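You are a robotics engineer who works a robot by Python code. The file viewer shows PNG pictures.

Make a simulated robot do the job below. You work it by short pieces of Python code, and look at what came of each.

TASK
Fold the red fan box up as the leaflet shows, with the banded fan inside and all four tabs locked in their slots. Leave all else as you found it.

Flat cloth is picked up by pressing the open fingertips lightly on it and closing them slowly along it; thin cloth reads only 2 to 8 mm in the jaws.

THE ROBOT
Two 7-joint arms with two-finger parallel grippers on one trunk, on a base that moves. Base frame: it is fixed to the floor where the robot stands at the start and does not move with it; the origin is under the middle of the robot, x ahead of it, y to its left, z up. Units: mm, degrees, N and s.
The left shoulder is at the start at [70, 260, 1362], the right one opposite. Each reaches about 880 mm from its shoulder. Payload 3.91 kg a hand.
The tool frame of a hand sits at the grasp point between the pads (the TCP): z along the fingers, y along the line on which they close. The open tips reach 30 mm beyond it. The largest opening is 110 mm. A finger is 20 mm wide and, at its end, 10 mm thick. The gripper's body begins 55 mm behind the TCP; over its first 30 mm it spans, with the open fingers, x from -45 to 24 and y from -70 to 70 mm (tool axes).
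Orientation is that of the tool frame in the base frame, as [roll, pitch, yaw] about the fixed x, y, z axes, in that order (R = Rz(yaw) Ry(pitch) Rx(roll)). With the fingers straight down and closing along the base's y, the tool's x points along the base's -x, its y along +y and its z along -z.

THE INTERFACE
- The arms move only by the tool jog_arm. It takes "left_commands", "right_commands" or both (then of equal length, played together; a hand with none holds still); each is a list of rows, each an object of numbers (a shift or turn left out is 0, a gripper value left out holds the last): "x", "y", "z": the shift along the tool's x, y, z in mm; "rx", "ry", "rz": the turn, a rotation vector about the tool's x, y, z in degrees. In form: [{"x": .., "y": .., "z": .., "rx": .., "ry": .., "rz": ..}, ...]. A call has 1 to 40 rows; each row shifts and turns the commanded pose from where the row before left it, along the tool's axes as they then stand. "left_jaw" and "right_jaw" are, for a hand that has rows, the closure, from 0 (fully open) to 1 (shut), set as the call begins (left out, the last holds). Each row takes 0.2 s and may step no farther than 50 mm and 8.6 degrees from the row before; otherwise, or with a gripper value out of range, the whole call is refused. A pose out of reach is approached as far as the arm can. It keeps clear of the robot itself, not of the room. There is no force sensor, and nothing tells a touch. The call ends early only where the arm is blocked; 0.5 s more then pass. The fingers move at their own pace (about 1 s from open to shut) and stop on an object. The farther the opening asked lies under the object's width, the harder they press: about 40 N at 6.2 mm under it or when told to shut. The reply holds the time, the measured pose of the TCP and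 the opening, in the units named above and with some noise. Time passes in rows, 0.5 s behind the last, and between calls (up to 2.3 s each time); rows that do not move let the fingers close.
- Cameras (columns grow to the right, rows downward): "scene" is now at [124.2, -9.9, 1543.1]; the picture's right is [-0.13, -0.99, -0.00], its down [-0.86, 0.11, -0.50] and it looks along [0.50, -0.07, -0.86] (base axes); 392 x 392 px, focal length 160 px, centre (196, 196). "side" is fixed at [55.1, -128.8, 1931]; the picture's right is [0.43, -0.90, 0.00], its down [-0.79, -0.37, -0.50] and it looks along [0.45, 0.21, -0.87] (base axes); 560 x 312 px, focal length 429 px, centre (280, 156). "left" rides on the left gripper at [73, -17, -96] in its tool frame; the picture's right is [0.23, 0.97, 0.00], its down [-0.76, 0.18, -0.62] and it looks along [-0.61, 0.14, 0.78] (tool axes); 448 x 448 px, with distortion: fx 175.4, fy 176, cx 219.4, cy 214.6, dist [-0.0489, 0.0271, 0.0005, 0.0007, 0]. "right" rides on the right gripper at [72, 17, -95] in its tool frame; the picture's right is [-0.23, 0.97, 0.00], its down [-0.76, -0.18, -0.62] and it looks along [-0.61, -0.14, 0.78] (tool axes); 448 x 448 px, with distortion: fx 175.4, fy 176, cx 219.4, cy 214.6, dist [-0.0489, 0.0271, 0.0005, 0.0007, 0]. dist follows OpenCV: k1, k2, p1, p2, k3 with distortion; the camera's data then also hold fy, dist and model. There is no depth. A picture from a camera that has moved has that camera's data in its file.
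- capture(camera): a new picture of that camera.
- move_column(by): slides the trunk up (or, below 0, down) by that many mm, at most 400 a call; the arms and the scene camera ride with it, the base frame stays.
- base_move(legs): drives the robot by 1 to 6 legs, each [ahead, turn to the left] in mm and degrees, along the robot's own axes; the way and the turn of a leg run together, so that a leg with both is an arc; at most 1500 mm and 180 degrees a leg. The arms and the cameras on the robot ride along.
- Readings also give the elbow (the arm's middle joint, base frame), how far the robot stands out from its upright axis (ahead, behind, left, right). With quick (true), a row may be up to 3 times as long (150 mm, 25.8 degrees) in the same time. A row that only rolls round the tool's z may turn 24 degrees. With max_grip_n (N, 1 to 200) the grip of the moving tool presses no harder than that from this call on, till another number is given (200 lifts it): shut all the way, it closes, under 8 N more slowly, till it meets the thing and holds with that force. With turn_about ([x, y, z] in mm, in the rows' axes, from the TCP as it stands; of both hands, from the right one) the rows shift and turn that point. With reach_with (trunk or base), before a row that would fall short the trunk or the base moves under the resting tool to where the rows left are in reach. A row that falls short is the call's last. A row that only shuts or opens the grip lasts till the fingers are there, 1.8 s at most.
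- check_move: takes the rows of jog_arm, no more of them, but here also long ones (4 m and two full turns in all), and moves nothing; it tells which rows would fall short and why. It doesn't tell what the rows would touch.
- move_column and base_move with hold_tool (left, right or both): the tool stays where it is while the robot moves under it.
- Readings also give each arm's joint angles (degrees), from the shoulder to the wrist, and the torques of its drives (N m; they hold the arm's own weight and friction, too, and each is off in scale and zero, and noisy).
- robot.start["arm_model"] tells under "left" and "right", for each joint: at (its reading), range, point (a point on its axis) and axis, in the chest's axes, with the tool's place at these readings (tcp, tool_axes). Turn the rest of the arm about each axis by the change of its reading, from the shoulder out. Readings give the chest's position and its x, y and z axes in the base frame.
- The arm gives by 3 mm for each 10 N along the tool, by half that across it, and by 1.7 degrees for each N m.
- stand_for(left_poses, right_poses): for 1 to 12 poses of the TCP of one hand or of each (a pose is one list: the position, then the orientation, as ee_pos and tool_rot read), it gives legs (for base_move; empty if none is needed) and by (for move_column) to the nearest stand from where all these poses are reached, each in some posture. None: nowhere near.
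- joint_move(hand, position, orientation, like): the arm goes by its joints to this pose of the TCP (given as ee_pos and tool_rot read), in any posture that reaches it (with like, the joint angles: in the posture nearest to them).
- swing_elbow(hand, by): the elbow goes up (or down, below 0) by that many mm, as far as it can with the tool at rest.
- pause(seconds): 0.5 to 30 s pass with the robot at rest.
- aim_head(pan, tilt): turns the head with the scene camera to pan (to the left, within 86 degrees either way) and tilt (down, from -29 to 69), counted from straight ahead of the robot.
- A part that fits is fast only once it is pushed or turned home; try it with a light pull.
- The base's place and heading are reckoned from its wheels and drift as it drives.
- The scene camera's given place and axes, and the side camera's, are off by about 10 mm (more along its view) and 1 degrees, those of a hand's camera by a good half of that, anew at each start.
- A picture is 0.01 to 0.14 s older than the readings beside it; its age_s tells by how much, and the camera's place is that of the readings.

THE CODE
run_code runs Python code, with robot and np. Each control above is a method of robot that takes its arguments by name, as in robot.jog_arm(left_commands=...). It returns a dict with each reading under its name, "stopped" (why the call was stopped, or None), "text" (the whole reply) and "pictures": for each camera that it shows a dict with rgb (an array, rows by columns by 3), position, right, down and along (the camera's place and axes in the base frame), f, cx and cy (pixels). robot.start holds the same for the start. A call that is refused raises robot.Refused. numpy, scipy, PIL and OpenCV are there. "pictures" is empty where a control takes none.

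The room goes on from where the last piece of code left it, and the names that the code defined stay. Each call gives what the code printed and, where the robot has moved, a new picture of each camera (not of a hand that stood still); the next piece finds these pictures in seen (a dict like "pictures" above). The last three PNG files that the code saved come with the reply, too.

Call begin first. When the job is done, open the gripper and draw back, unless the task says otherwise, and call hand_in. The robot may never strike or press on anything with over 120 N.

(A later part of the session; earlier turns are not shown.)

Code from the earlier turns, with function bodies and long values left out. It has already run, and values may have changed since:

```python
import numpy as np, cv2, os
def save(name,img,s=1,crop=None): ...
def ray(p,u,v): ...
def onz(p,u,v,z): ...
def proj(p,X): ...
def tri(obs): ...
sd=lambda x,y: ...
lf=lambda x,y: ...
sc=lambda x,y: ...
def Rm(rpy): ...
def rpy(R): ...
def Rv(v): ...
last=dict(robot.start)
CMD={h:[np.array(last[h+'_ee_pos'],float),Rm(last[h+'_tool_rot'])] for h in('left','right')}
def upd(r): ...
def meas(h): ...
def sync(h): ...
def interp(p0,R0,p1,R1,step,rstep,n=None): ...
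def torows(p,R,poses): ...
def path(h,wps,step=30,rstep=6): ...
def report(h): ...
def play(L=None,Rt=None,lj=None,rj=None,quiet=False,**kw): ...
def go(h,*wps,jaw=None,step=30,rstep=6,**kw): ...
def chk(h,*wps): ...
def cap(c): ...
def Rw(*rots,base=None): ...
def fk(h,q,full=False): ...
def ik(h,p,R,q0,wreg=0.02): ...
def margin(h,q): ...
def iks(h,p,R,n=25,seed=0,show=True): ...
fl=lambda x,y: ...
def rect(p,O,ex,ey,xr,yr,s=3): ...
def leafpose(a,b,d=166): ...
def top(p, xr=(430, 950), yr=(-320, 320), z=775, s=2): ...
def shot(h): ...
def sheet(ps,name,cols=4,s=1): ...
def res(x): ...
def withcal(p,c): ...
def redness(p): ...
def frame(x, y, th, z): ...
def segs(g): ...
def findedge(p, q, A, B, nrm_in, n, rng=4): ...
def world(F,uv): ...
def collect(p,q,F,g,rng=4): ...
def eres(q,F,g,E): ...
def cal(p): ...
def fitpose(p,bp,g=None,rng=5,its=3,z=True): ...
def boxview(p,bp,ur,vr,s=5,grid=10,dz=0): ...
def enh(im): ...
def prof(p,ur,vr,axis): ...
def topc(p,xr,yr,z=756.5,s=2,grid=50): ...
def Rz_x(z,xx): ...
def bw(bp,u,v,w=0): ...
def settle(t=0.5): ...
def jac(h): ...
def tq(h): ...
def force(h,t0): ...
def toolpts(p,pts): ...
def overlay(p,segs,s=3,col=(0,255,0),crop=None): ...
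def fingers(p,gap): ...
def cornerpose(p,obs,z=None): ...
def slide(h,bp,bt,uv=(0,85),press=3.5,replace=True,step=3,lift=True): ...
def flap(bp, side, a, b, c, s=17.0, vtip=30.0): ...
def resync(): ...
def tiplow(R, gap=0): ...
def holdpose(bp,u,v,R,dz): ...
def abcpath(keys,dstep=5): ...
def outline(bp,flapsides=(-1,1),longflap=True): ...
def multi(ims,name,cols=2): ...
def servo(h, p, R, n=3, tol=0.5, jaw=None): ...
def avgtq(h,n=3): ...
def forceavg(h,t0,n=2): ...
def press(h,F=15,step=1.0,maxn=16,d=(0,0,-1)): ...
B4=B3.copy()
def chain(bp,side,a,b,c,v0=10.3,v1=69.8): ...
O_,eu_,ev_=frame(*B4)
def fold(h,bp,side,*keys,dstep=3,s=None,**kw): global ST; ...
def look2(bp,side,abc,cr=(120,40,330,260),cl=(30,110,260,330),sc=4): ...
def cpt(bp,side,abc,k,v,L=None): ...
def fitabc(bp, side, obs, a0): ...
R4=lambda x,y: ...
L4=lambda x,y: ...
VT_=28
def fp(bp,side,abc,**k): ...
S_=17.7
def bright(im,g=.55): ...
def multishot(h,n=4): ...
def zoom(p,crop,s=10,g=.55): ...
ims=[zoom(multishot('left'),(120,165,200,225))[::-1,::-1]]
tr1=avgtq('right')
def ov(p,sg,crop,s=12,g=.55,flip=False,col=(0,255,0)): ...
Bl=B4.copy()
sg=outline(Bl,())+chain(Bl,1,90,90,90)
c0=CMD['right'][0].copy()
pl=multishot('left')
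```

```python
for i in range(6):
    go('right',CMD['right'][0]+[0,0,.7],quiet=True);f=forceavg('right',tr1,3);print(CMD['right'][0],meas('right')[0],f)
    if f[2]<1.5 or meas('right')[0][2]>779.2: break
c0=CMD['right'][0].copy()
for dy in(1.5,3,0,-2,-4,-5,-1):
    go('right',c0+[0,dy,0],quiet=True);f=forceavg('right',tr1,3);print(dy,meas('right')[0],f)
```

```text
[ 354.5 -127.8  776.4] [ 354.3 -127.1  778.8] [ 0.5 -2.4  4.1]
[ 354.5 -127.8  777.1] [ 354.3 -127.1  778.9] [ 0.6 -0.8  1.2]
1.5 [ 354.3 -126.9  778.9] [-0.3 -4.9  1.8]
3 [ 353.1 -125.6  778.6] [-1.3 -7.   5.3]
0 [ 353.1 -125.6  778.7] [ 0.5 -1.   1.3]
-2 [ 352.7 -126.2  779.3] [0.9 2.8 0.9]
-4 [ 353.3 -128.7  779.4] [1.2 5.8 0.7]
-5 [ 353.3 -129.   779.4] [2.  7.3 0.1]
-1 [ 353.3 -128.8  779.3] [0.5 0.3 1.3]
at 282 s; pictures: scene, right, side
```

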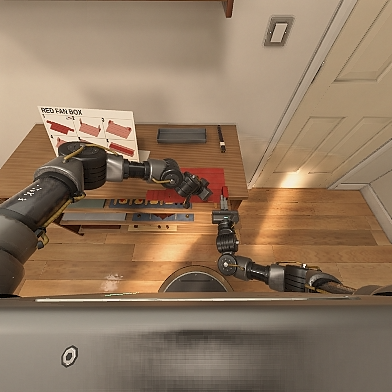

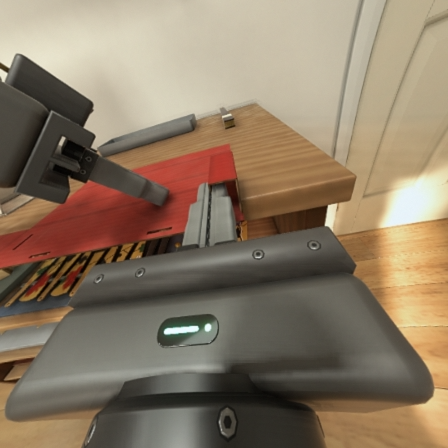

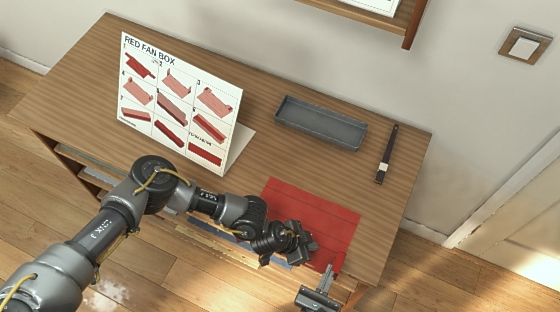

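```python
go('right',c0+[0,1.0,0],quiet=True);settle();print(meas('right')[0])
c1=CMD['right'][0].copy()
for dz in(-1.5,-3,-4.5,-2,0,1,2,3):
    go('right',c1+[0,0,dz],quiet=True);f=forceavg('right',tr1,3);print(dz,meas('right')[0],f,last['right_finger_gap'])
    if dz>0 and (f[2]<-5 or meas('right')[0][2]>780.5): break
pl=multishot('left')
multi([ov(pl,sg,(110,165,200,260),9,flip=True),zoom(pl,(110,165,200,260),9)[::-1,::-1]],'a.png')
```

```text
[ 353.3 -128.5  779.2]
-1.5 [ 353.3 -128.3  779.1] [-0.3 -4.4  4.5] 0.6
-3 [ 353.3 -128.   778.9] [-1.4 -4.8 10.1] 0.6
-4.5 [ 353.3 -127.2  778.4] [-1.6 -3.2 15.4] 0.6
-2 [ 353.4 -127.1  778.7] [-0.2 -2.5  7.3] 0.6
0 [ 353.4 -127.1  778.9] [ 0.3 -2.9  1.7] 0.6
1 [ 353.3 -126.9  778.9] [-0.  -3.1 -1.1] 0.6
2 [ 353.3 -126.8  778.9] [-0.  -3.3 -0.6] 0.6
3 [ 353.4 -125.3  783. ] [ 3.1 -0.5  0.3] 0.6
at 298 s; pictures: scene, right, side, a.png
```

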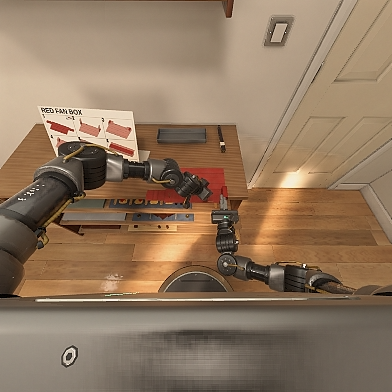

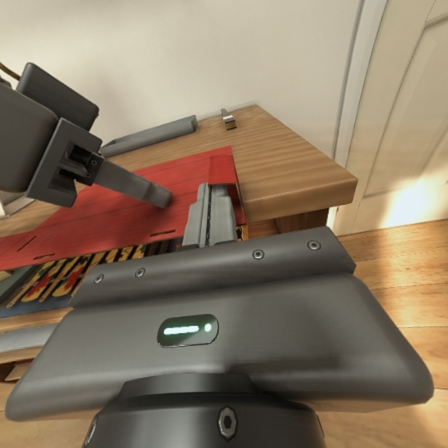

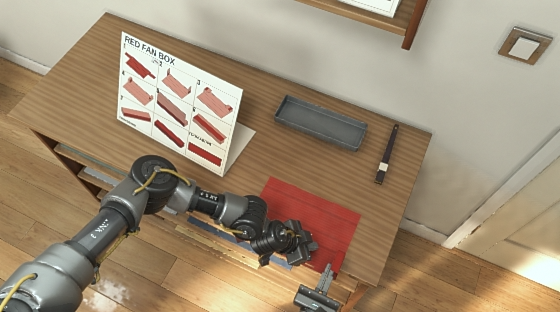

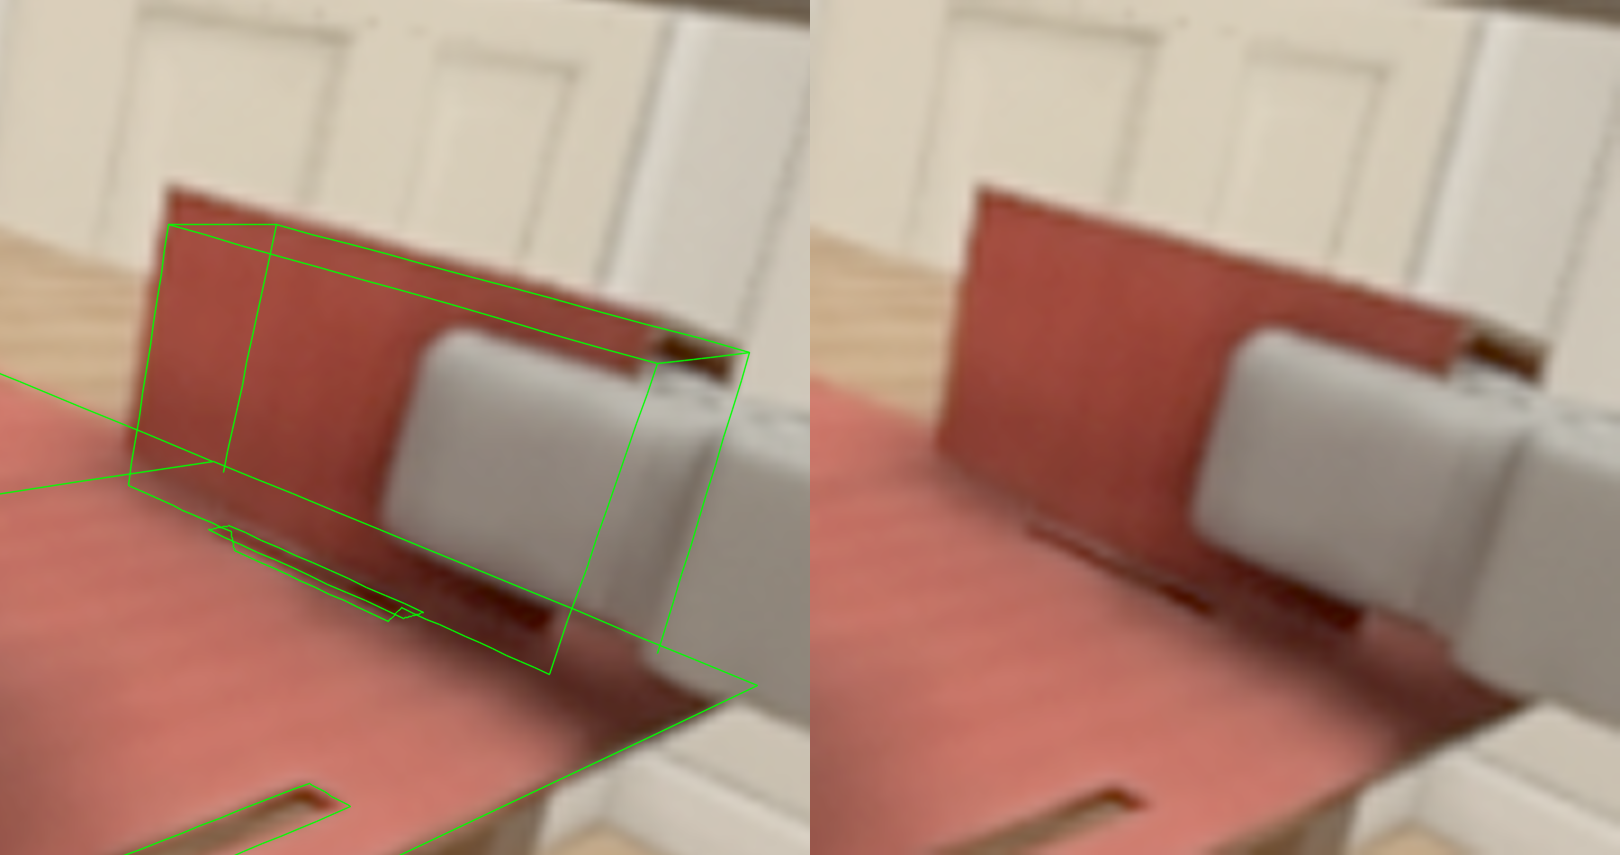

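```python
c2=CMD['right'][0].copy()
go('right',c2+[0,5,1],step=1);tr2=avgtq('right');print(meas('right')[0])
for i in range(8):
    go('right',CMD['right'][0]-[0,0,1],quiet=True);f=forceavg('right',tr2,2);print(CMD['right'][0],meas('right')[0],f)
    if f[2]>5: break
pl=multishot('left')
multi([ov(pl,sg,(110,165,200,260),9,flip=True),zoom(pl,(110,165,200,260),9)[::-1,::-1]],'a.png')
```

```text
right pos [ 354.5 -121.9  783.9] err [ 0.  -0.1  2.8] roterr [ 0.5 -0.1  0.2] gap 0.6 q [  10.8   12.3  -77.6   76.1   73.6   -7.  -153.4]
[ 354.5 -121.9  783.6]
[ 354.5 -121.8  780.1] [ 353.  -120.2  782. ] [-0.1  0.6  0.7]
[ 354.5 -121.8  779.1] [ 352.9 -120.8  781.7] [-1.8  0.2  0.1]
[ 354.5 -121.8  778.1] [ 354.1 -122.2  780. ] [-2.3  0.6  0.5]
[ 354.5 -121.8  777.1] [ 354.2 -122.1  779.8] [-2.8 -0.4  3.1]
[ 354.5 -121.8  776.1] [ 354.2 -122.1  779.7] [-0.5 -0.   5.5]
at 309 s; pictures: scene, right, side, a.png
```

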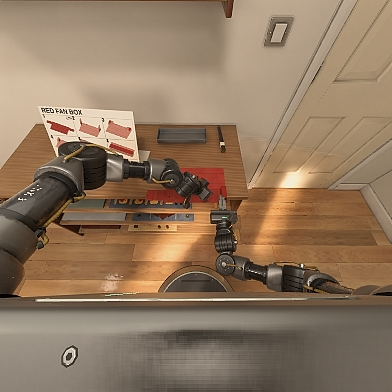

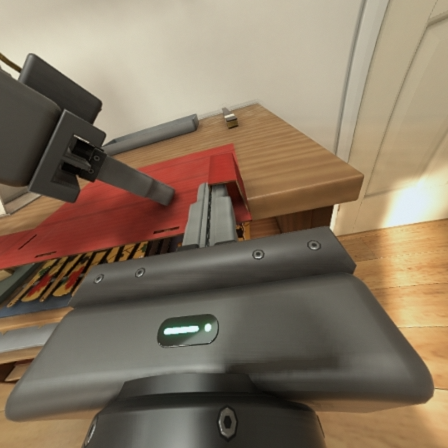

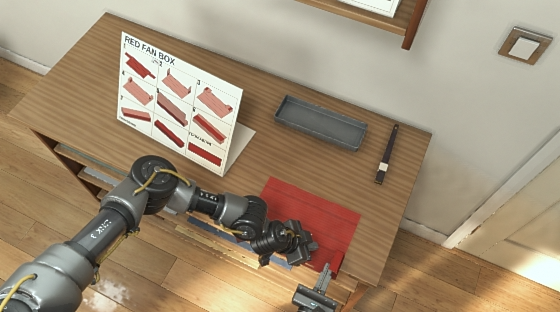

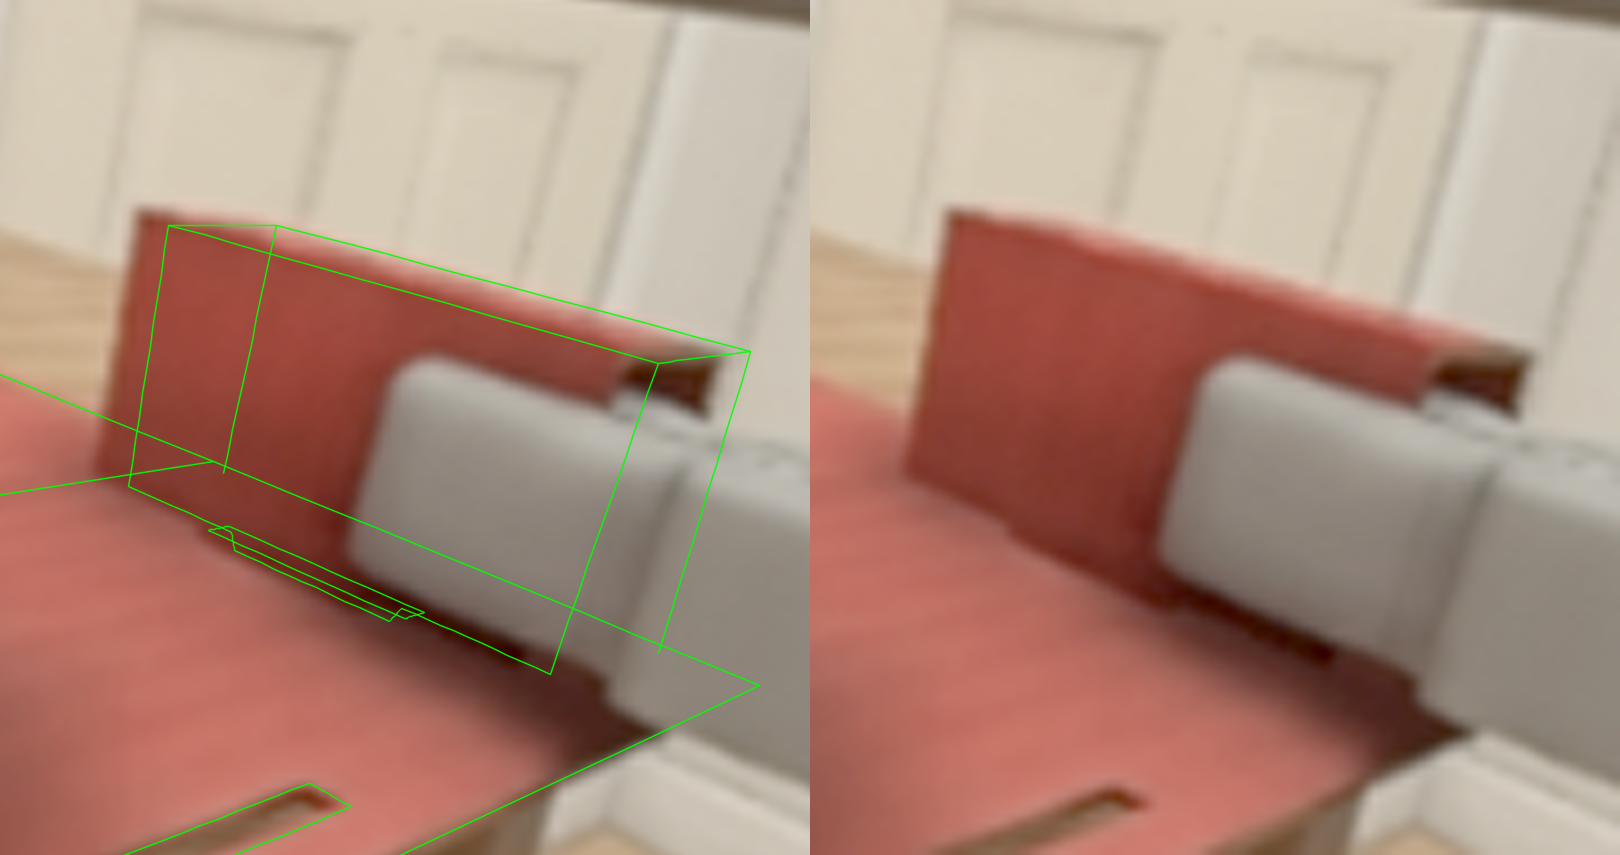

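```python
for i in range(9):
    go('right',CMD['right'][0]-[0,1,0],quiet=True);f=forceavg('right',tr2,2);print(CMD['right'][0],meas('right')[0],f)
    if meas('right')[0][1]<-127.6: break
pl=multishot('left')
multi([ov(pl,sg,(110,165,200,260),9,flip=True),zoom(pl,(110,165,200,260),9)[::-1,::-1]],'a.png')
```

```text
[ 354.5 -122.8  776.1] [ 354.2 -122.2  779.7] [-3.4  1.7  6.6]
[ 354.5 -123.8  776.1] [ 354.2 -122.3  779.6] [-1.3  1.6  8.3]
[ 354.5 -124.8  776.1] [ 354.6 -121.8  780.4] [-0.4  3.8  5.4]
[ 354.5 -125.8  776.1] [ 354.3 -122.9  779. ] [-0.8  5.3  8. ]
[ 354.5 -126.8  776.1] [ 354.1 -124.3  780.5] [-0.8  3.4  5.7]
[ 354.5 -127.8  776.1] [ 354.2 -124.9  780.7] [-0.1  4.3  5.5]
[ 354.5 -128.8  776.1] [ 354.7 -127.3  779. ] [1.8 2.4 2.5]
[ 354.5 -129.8  776.1] [ 354.7 -127.4  779. ] [0.6 3.8 1. ]
[ 354.5 -130.8  776.1] [ 352.7 -126.4  779.5] [0.8 4.6 1.1]
at 322 s; pictures: scene, right, side, a.png
```

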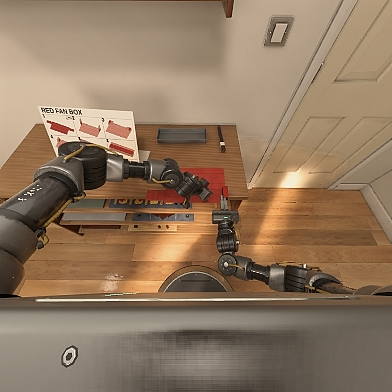

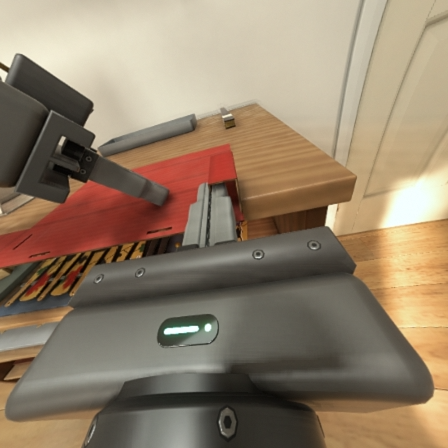

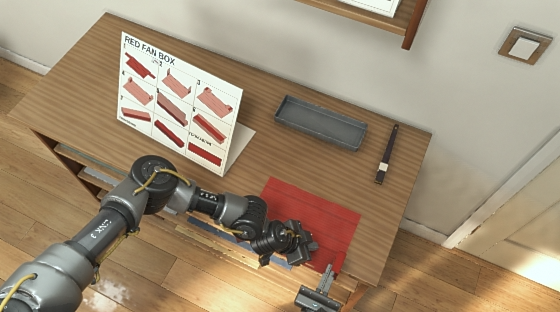

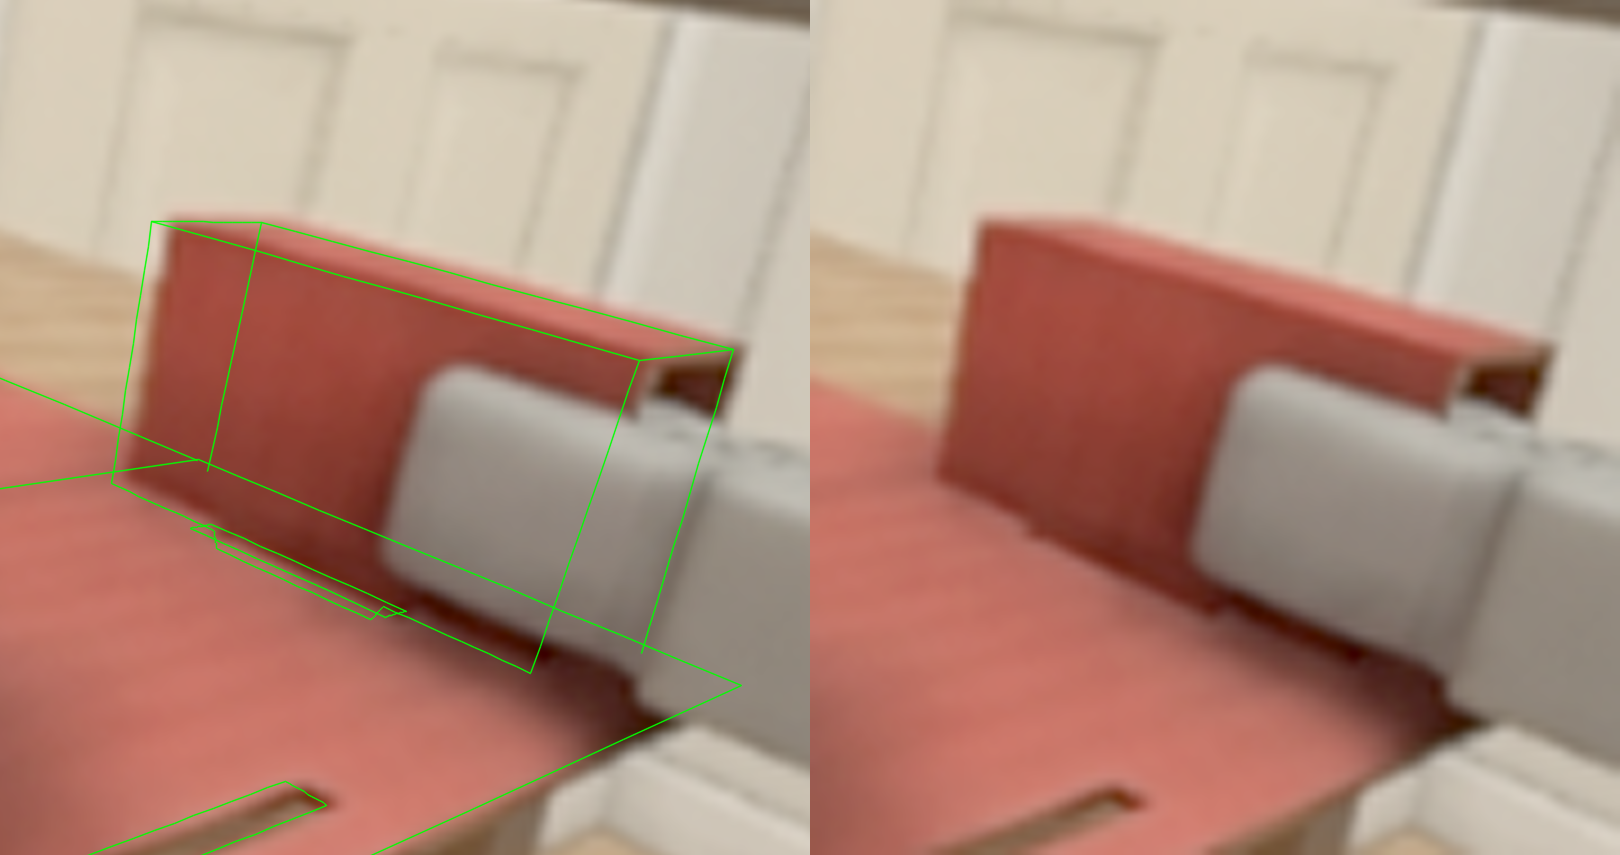

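```python
c=CMD['right'][0].copy();c[1]=-128.9;c[2]=775.3
go('right',c,step=1);print(forceavg('right',tr2))
play(Rt=[tuple(CMD['right'])]*5,rj=1-9/110)
go('right',CMD['right'][0]+[0,0,1.5],quiet=True)
ims=[zoom(multishot('left'),(110,165,200,260),9)[::-1,::-1]]
go('right',CMD['right'][0]-45*ev_,step=4);settle(1)
ims.append(zoom(multishot('left'),(110,165,200,260),9)[::-1,::-1])
multi(ims,'a.png')
```

```text
right pos [ 352.7 -126.4  779.3] err [-1.8  2.5  4. ] roterr [ 0.7 -0.3  0.2] gap 0.6 q [  10.6   12.8  -77.2   74.8   73.1   -6.1 -151.7]
[-0.1  1.9  6.4]
right pos [ 354.1 -128.7  776.9] err [-0.4  0.2  1.6] roterr [ 0.6 -0.4  0.1] gap 9.5 q [  10.5   12.5  -77.1   74.1   73.1   -5.8 -151.3]
right pos [ 309.3 -127.9  778.5] err [-0.2  0.5  1.7] roterr [ 0.5 -0.3 -0. ] gap 9.5 q [   3.4   13.3  -73.5   80.7   72.9   -0.5 -157.2]
at 330 s; pictures: scene, right, side, a.png
```

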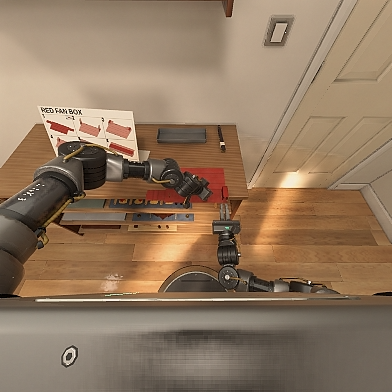

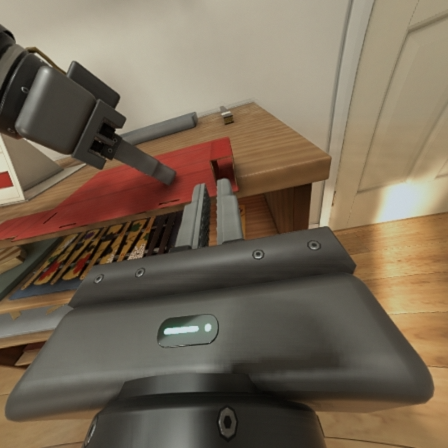

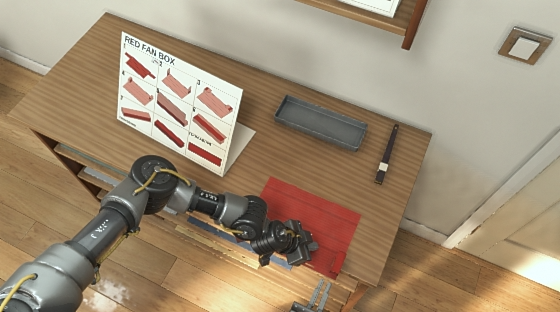

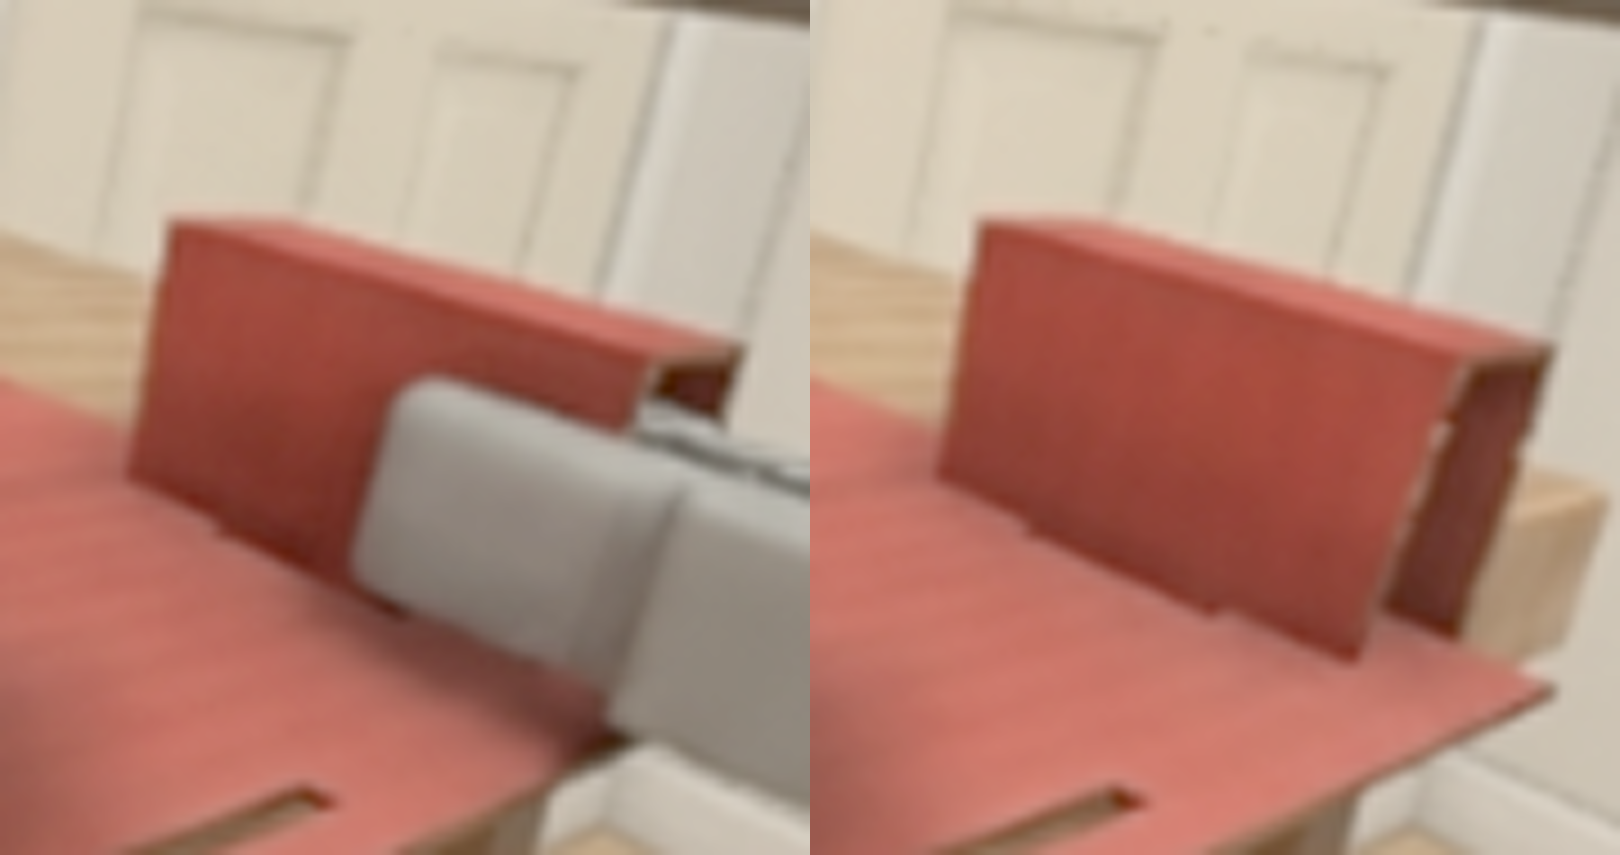

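```python
go('left',CMD['left'][0]+[0,0,25],step=4);go('left',CMD['left'][0]+[-20,60,70],step=15)
def campose(h,cpos,R):
    t=np.array([73,-17,-96.]) if h=='left' else np.array([72,17,-95.])
    return np.array(cpos,float)-R@t,R
Rq=flap(B4,1,180,0,0)[1]
w=campose('right',bw(B4,140,-136,12),Rq);print(w[0])
go('right',CMD['right'][0]-15*ev_,quiet=True);go('right',w,step=10);settle();p=multishot('right')
multi([ov(p,outline(B4,())+chain(B4,1,90,90,90),(170,30,290,130),8),zoom(p,(170,30,290,130),8)],'a.png')
```

```text
left pos [405.8 -50.3 809.5] err [-0.2 -1.6  0.7] roterr [ 0.1  0.  -0.1] gap 0.0 q [  69.2    9.3 -107.5   85.7  -30.9  -30.2  100.1]
left pos [386.1  10.4 878.4] err [ 0.1 -0.9 -0.4] roterr [ 0.1  0.1 -0.2] gap 0.0 q [  76.5   19.8 -105.7  104.1  -38.5  -33.1  108.3]
[315.6 -67.5 790. ]
right pos [316.5 -66.2 792.8] err [0.9 1.3 2.8] roterr [ 0.7 -0.1  0.2] gap 9.5 q [ -5.2   1.5 -54.5  82.4  55.8   9.5 -81.6]
at 339 s; pictures: scene, right, left, side, a.png
```

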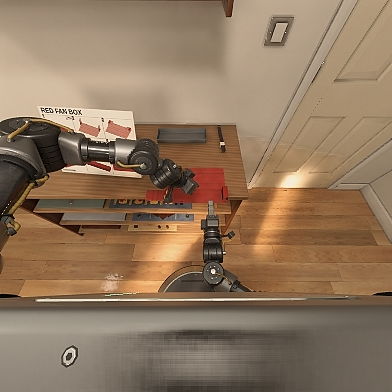

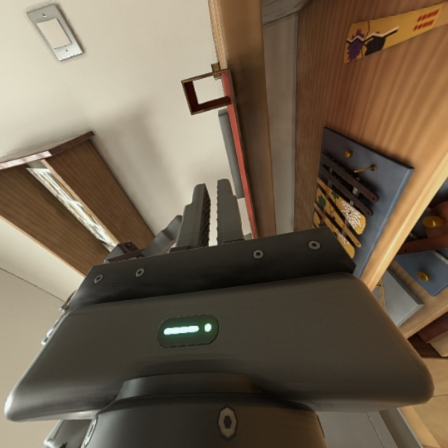

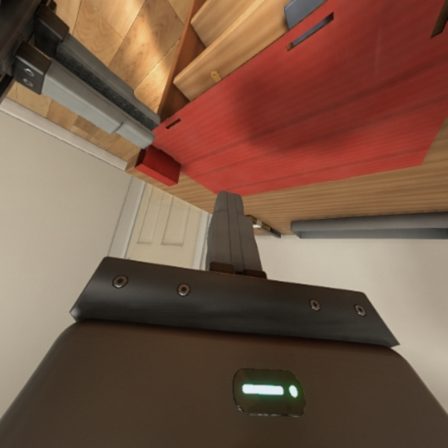

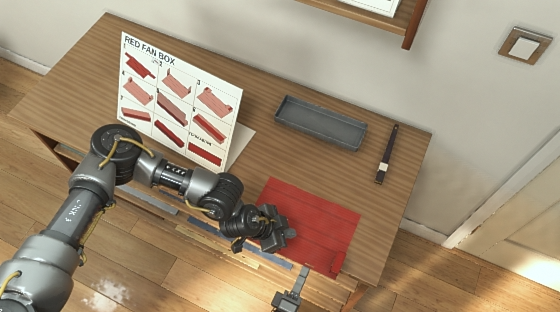

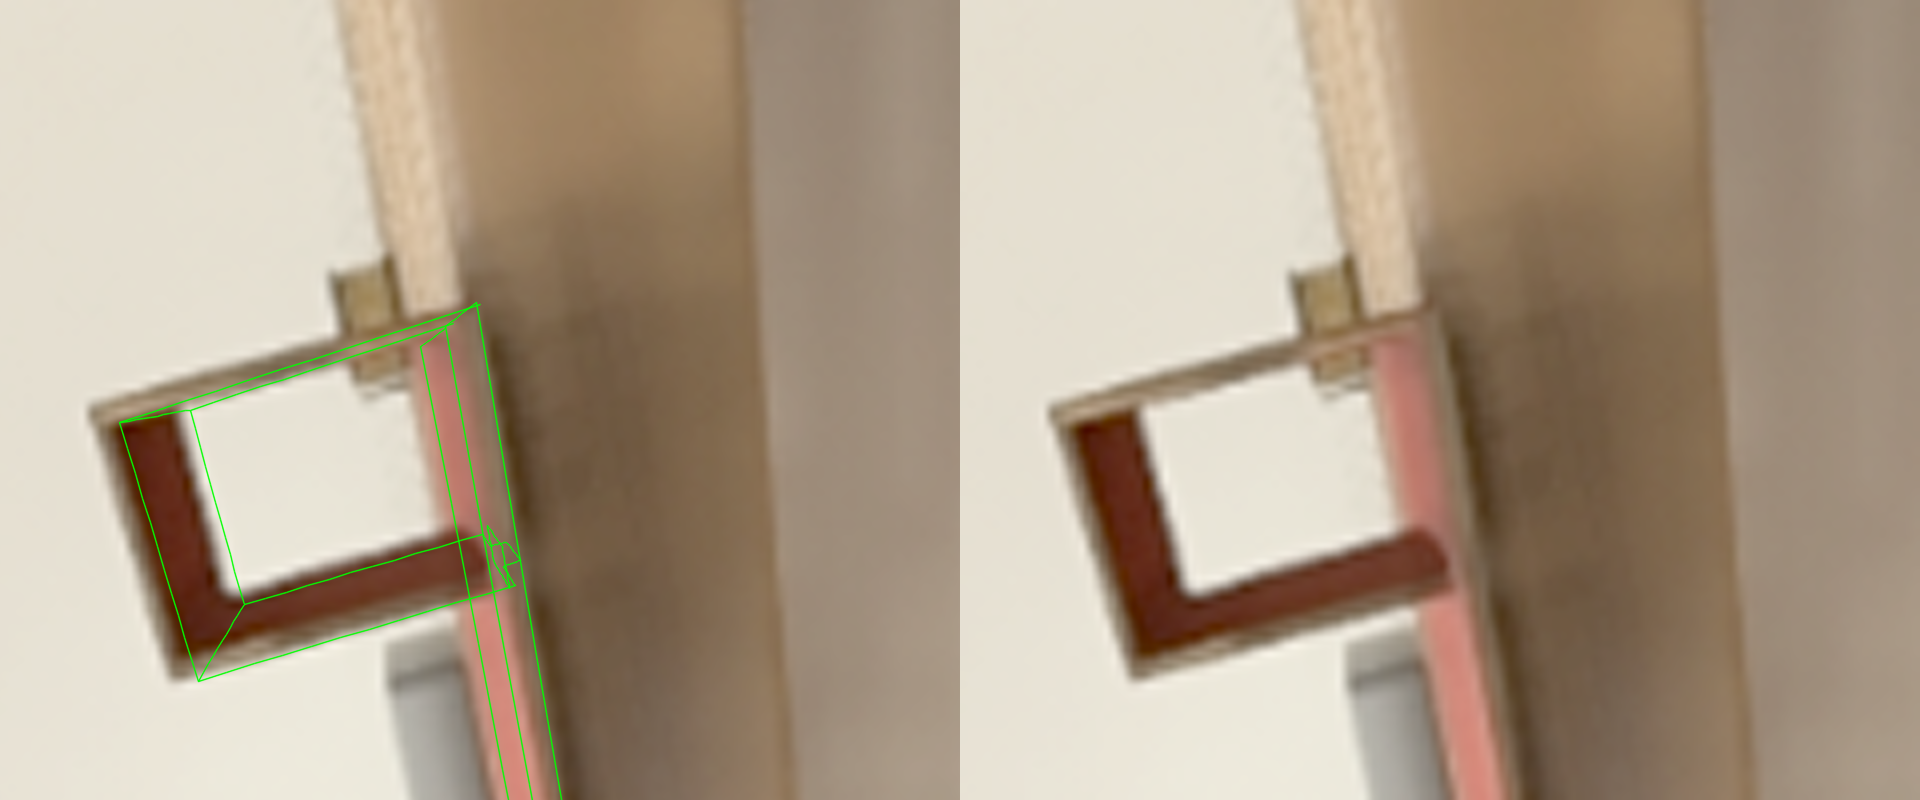

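```python
RpL=flap(B4,-1,0,0,0)[1];RhR=Rw([0,-35,0],[0,0,50])
WL=[([320,200,910],Rw([0,-45,0])),([290,270,860],RpL)]
r=chk('left',*WL)
if 'every row' in r['text']:
    go('left',*WL)
    WR=[([290,-120,850],None),([300,-150,900],flap(B4,1,90,0,0)[1]),([380,-50,900],RhR),holdpose(B4,-55,55,RhR,50)]
    chk('right',*WR)
```

```text
left hand would fall short: row 1, 2 (row 1: joint 5, 7 at its end (1 is at the shoulder); short by 52.0 mm and 13.0 degrees; another posture of the arm reaches the last pose; with reach_with the robot looks for a place from which the rows are in reach)
at 339 s; pictures: scene, side
```

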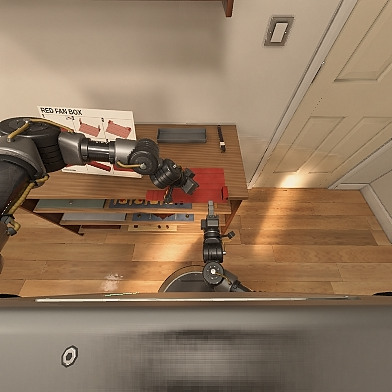

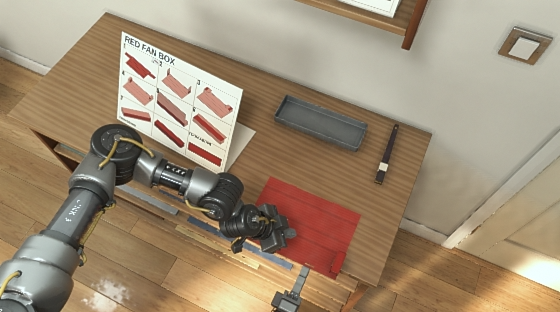

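```python
WL=[([350,60,900],Rw([0,-60,0],[0,0,-50])),([310,170,890],Rw([0,-85,0],[0,0,-35])),([290,270,860],RpL)]
r=chk('left',*WL)
if 'every row' in r['text']:
    go('left',*WL)
    WR=[([290,-120,850],None),([300,-170,890],Rw([0,-85,0],[0,0,35])),([350,-60,900],Rw([0,-60,0],[0,0,50])),holdpose(B4,-55,55,RhR,50)]
    chk('right',*WR)
```

```text
every row is in reach
left pos [292.  269.5 859. ] err [ 2.  -0.5 -1. ] roterr [-0.2  0.  -0. ] gap 0.0 q [ -2.4  38.2 -67.3 110.1  68.9  -5.1 109.7]
every row is in reach
at 345 s; pictures: scene, left, side
```

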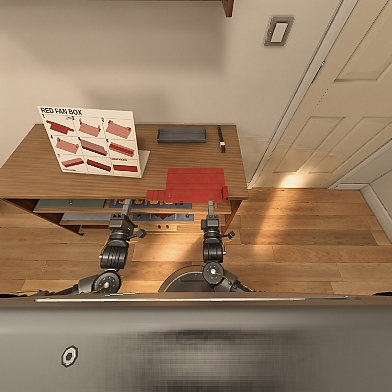

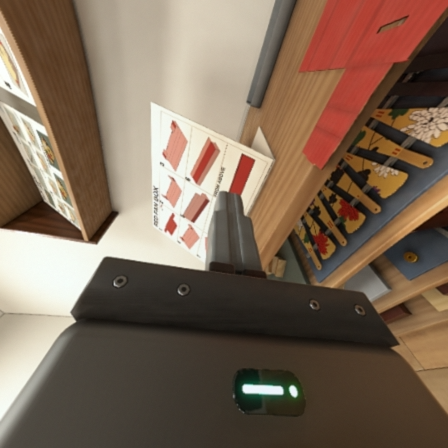

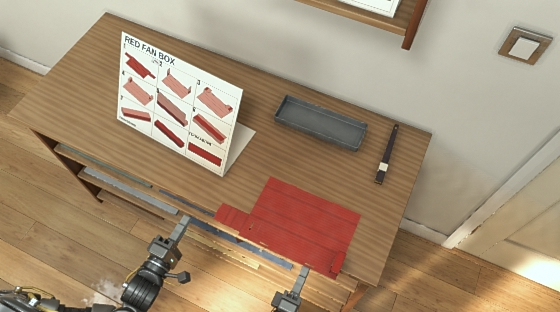

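```python
go('right',*WR,jaw=1)
go('left',flap(B4,-1,0,0,0,vtip=-15),jaw=0.8,step=15);settle();report('left')
pr=shot('right');pl=shot('left')
sg=outline(B4,(-1,))+chain(B4,1,90,90,90)
multi([overlay(pr,sg+fingers(pl,22.3),3,crop=(0,0,448,260)),overlay(pl,sg+fingers(pl,22.3),3,crop=(140,0,330,260))],'a.png')
print(fitpose(pr,B4),fitpose(pl,B4))
```

```text
right pos [407.2  46.9 846.5] err [-0.  -0.6  5.2] roterr [ 0.7 -0.1  0. ] gap 0.1 q [ 46.9  10.2 -63.5  87.7 -54.6 -45.8  76.6]
left pos [316.1 220.8 759.2] err [ 1.2 -1.4 -0.8] roterr [-0.1 -0.1 -0. ] gap 21.9 q [  0.5  23.5 -66.2  81.5  65.9   3.5 121.3]
left pos [316.2 220.9 759. ] err [ 1.3 -1.3 -1. ] roterr [-0.1 -0.1 -0. ] gap 21.9 q [  0.5  23.5 -66.2  81.5  65.8   3.4 121.3]
(array([357.8,  -1.3,  -0.5, 761. ]), 71, np.float64(0.3695526415689333)) (array([366. ,   0.3,  -0.4, 761. ]), 38, np.float64(0.38888116189698124))
at 354 s; pictures: scene, right, left, side
```

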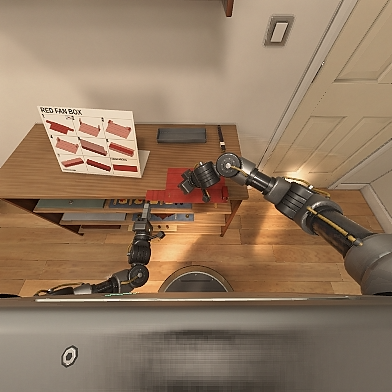

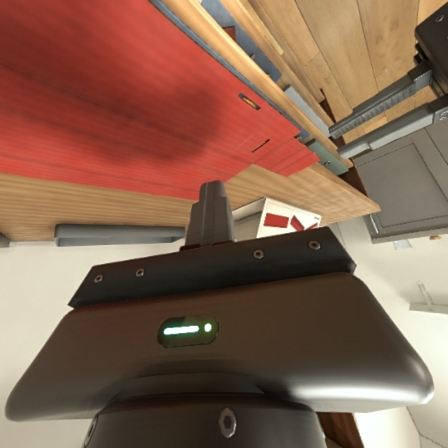

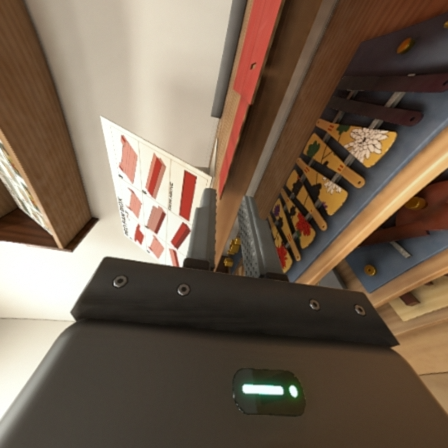

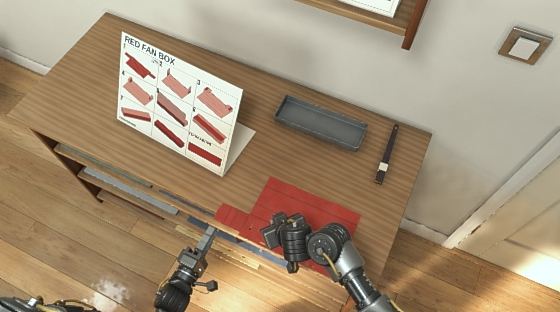

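```python
hp=holdpose(B4,-55,55,RhR,15)
go('right',hp,step=10);go('right',holdpose(B4,-55,55,RhR,3),step=3)
tr0=press('right',13)
pr=shot('right');pl=shot('left')
multi([overlay(pr,sg+fingers(pl,22),4,crop=(180,90,400,280)),overlay(pl,sg+fingers(pl,22),4,crop=(160,30,300,260))],'a.png')
```

```text
right pos [405.2  48.3 808.7] err [-2.   0.8  2.4] roterr [ 0.7 -0.1  0. ] gap 0.1 q [ 44.4  10.2 -66.3  83.6 -46.1 -44.   69.3]
right pos [407.4  50.3 798.8] err [0.2 2.8 4.5] roterr [ 0.7 -0.1  0. ] gap 0.1 q [ 43.9  10.  -67.1  81.9 -43.6 -43.1  67.2]
[407.2  47.5 793.3] [407.1  49.1 797.3] [-0.8 -0.4  1.3]
[407.2  47.5 792.3] [407.   49.5 797.4] [-0.9 -1.4  1.1]
[407.2  47.5 791.3] [406.9  49.1 796.6] [ 0.1 -0.1  0.5]
[407.2  47.5 790.3] [406.3  50.4 794.4] [-0.7 -0.9  0.9]
[407.2  47.5 789.3] [406.9  50.3 794.9] [ 0.7  0.1 -0.1]
[407.2  47.5 788.3] [405.5  48.1 792.7] [ 0.6  0.7 -0. ]
[407.2  47.5 787.3] [405.6  48.1 792.6] [1.  0.8 2.8]
[407.2  47.5 786.3] [405.6  48.3 792.5] [-1.6 -2.8  6.3]
[407.2  47.5 785.3] [405.6  48.2 792.4] [-0.7 -0.6  7.2]
[407.2  47.5 784.3] [405.6  48.2 792.4] [0.1 0.  7.8]
[407.2  47.5 783.3] [405.6  48.2 792.4] [ 0.8 -0.5  8.3]
[407.2  47.5 782.3] [405.5  48.2 792.3] [ 0.1 -1.3 12.3]
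[407.2  47.5 781.3] [405.5  48.2 792.3] [ 0.9 -0.3 11.3]
[407.2  47.5 780.3] [405.5  48.2 792.2] [-0.2 -1.  13.9]
at 371 s; pictures: scene, right, side, a.png
```

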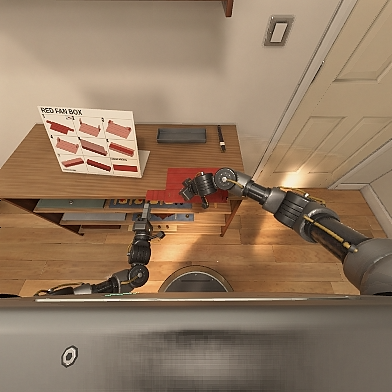

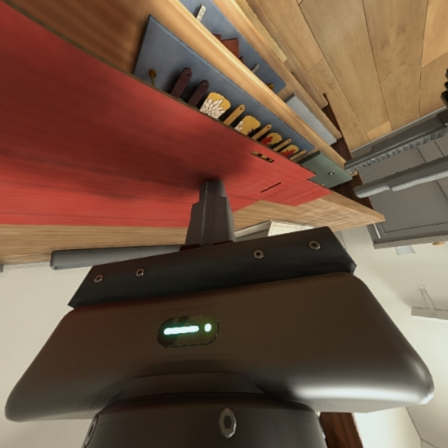

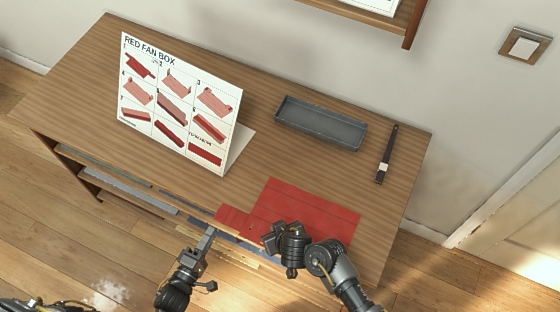

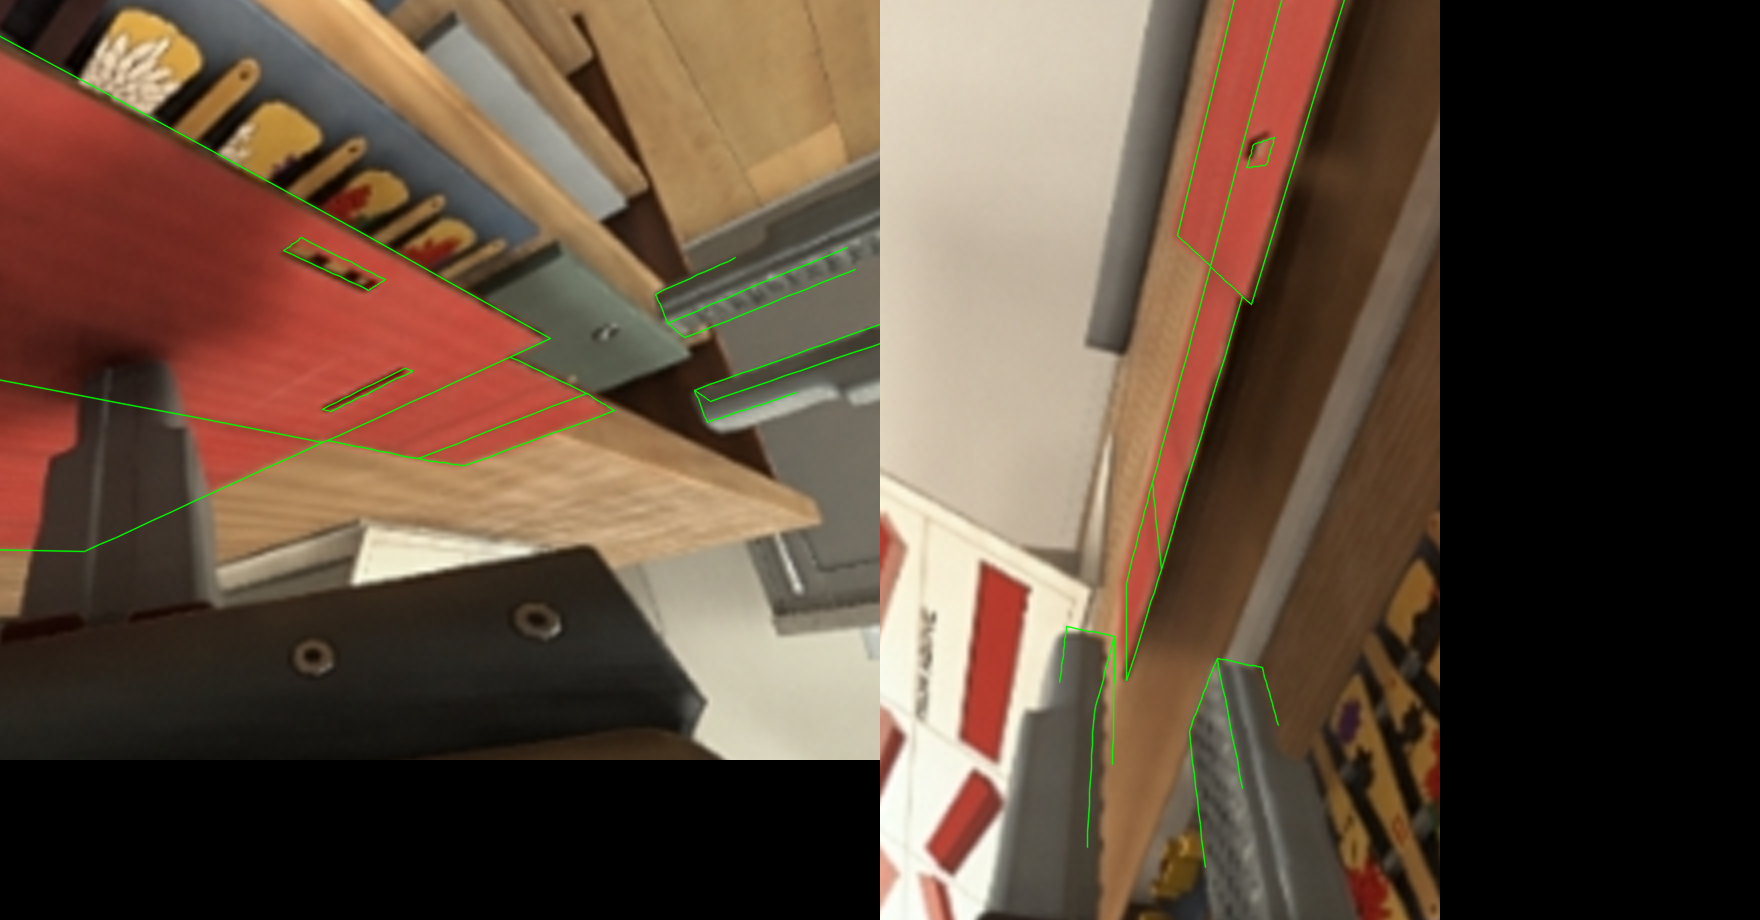

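```python
OFF=np.array([-1.2,0.8,1.0]);S_=17.3;VT_=28;ST=[0,0,0]
go('left',fp(B4,-1,ST,vtip=5),step=6);go('left',fp(B4,-1,ST),step=4);settle()
m,M=meas('left');p,R=flap(B4,-1,*ST,s=S_,vtip=VT_);print(m-p)
def look2L(abc,cl=(120,40,330,260),cr=(190,100,420,320),sc=4,bp=None):
    bp=B4 if bp is None else bp
    p=shot('right');pl=shot('left');sg=outline(bp,())+chain(bp,-1,*abc)
    multi([overlay(pl,sg,sc,crop=cl),overlay(p,sg,sc,crop=cr)],'a.png');return p,pl
look2L(ST);os.replace('a.png','b.png')
tl1=avgtq('left',2)
play(L=[tuple(CMD['left'])]*8,lj=1,max_grip_n=25);print(forceavg('left',tl1))
fold('left',B4,-1,(15,25,10));print(forceavg('right',tr0,1))
look2L(ST);
```

```text
left pos [334.2 222.7 760. ] err [ 0.5 -0.4 -1. ] roterr [-0.1 -0.1 -0. ] gap 21.9 q [  2.3  23.1 -65.   80.   63.7   2.7 122.2]
left pos [356.5 220.9 760.7] err [-0.2 -1.9 -0.3] roterr [-0.1 -0.1 -0. ] gap 21.9 q [  4.4  22.1 -63.8  77.6  61.5   2.2 123.2]
[-1.4 -1.   0.9]
left pos [356.2 221.  761. ] err [-0.5 -1.8  0. ] roterr [-0. -0. -0.] gap 1.0 q [  4.3  22.3 -63.7  78.1  61.3   1.9 122.9]
[ 0.2 -1.7  0.6]
[15, 25, 10] dev [-2.1  0.5  2.8] [-0.2  0.1 -0.1] gap 1.0 q [  9.2  25.7 -73.9  86.6  68.9  -7.1  69.5] tq [6.2 2.1 3.1 4.1 1.1 0.9 0. ]
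[ 1.3 -0.7 12.5]
at 384 s; pictures: scene, left, side, b.png, a.png
```

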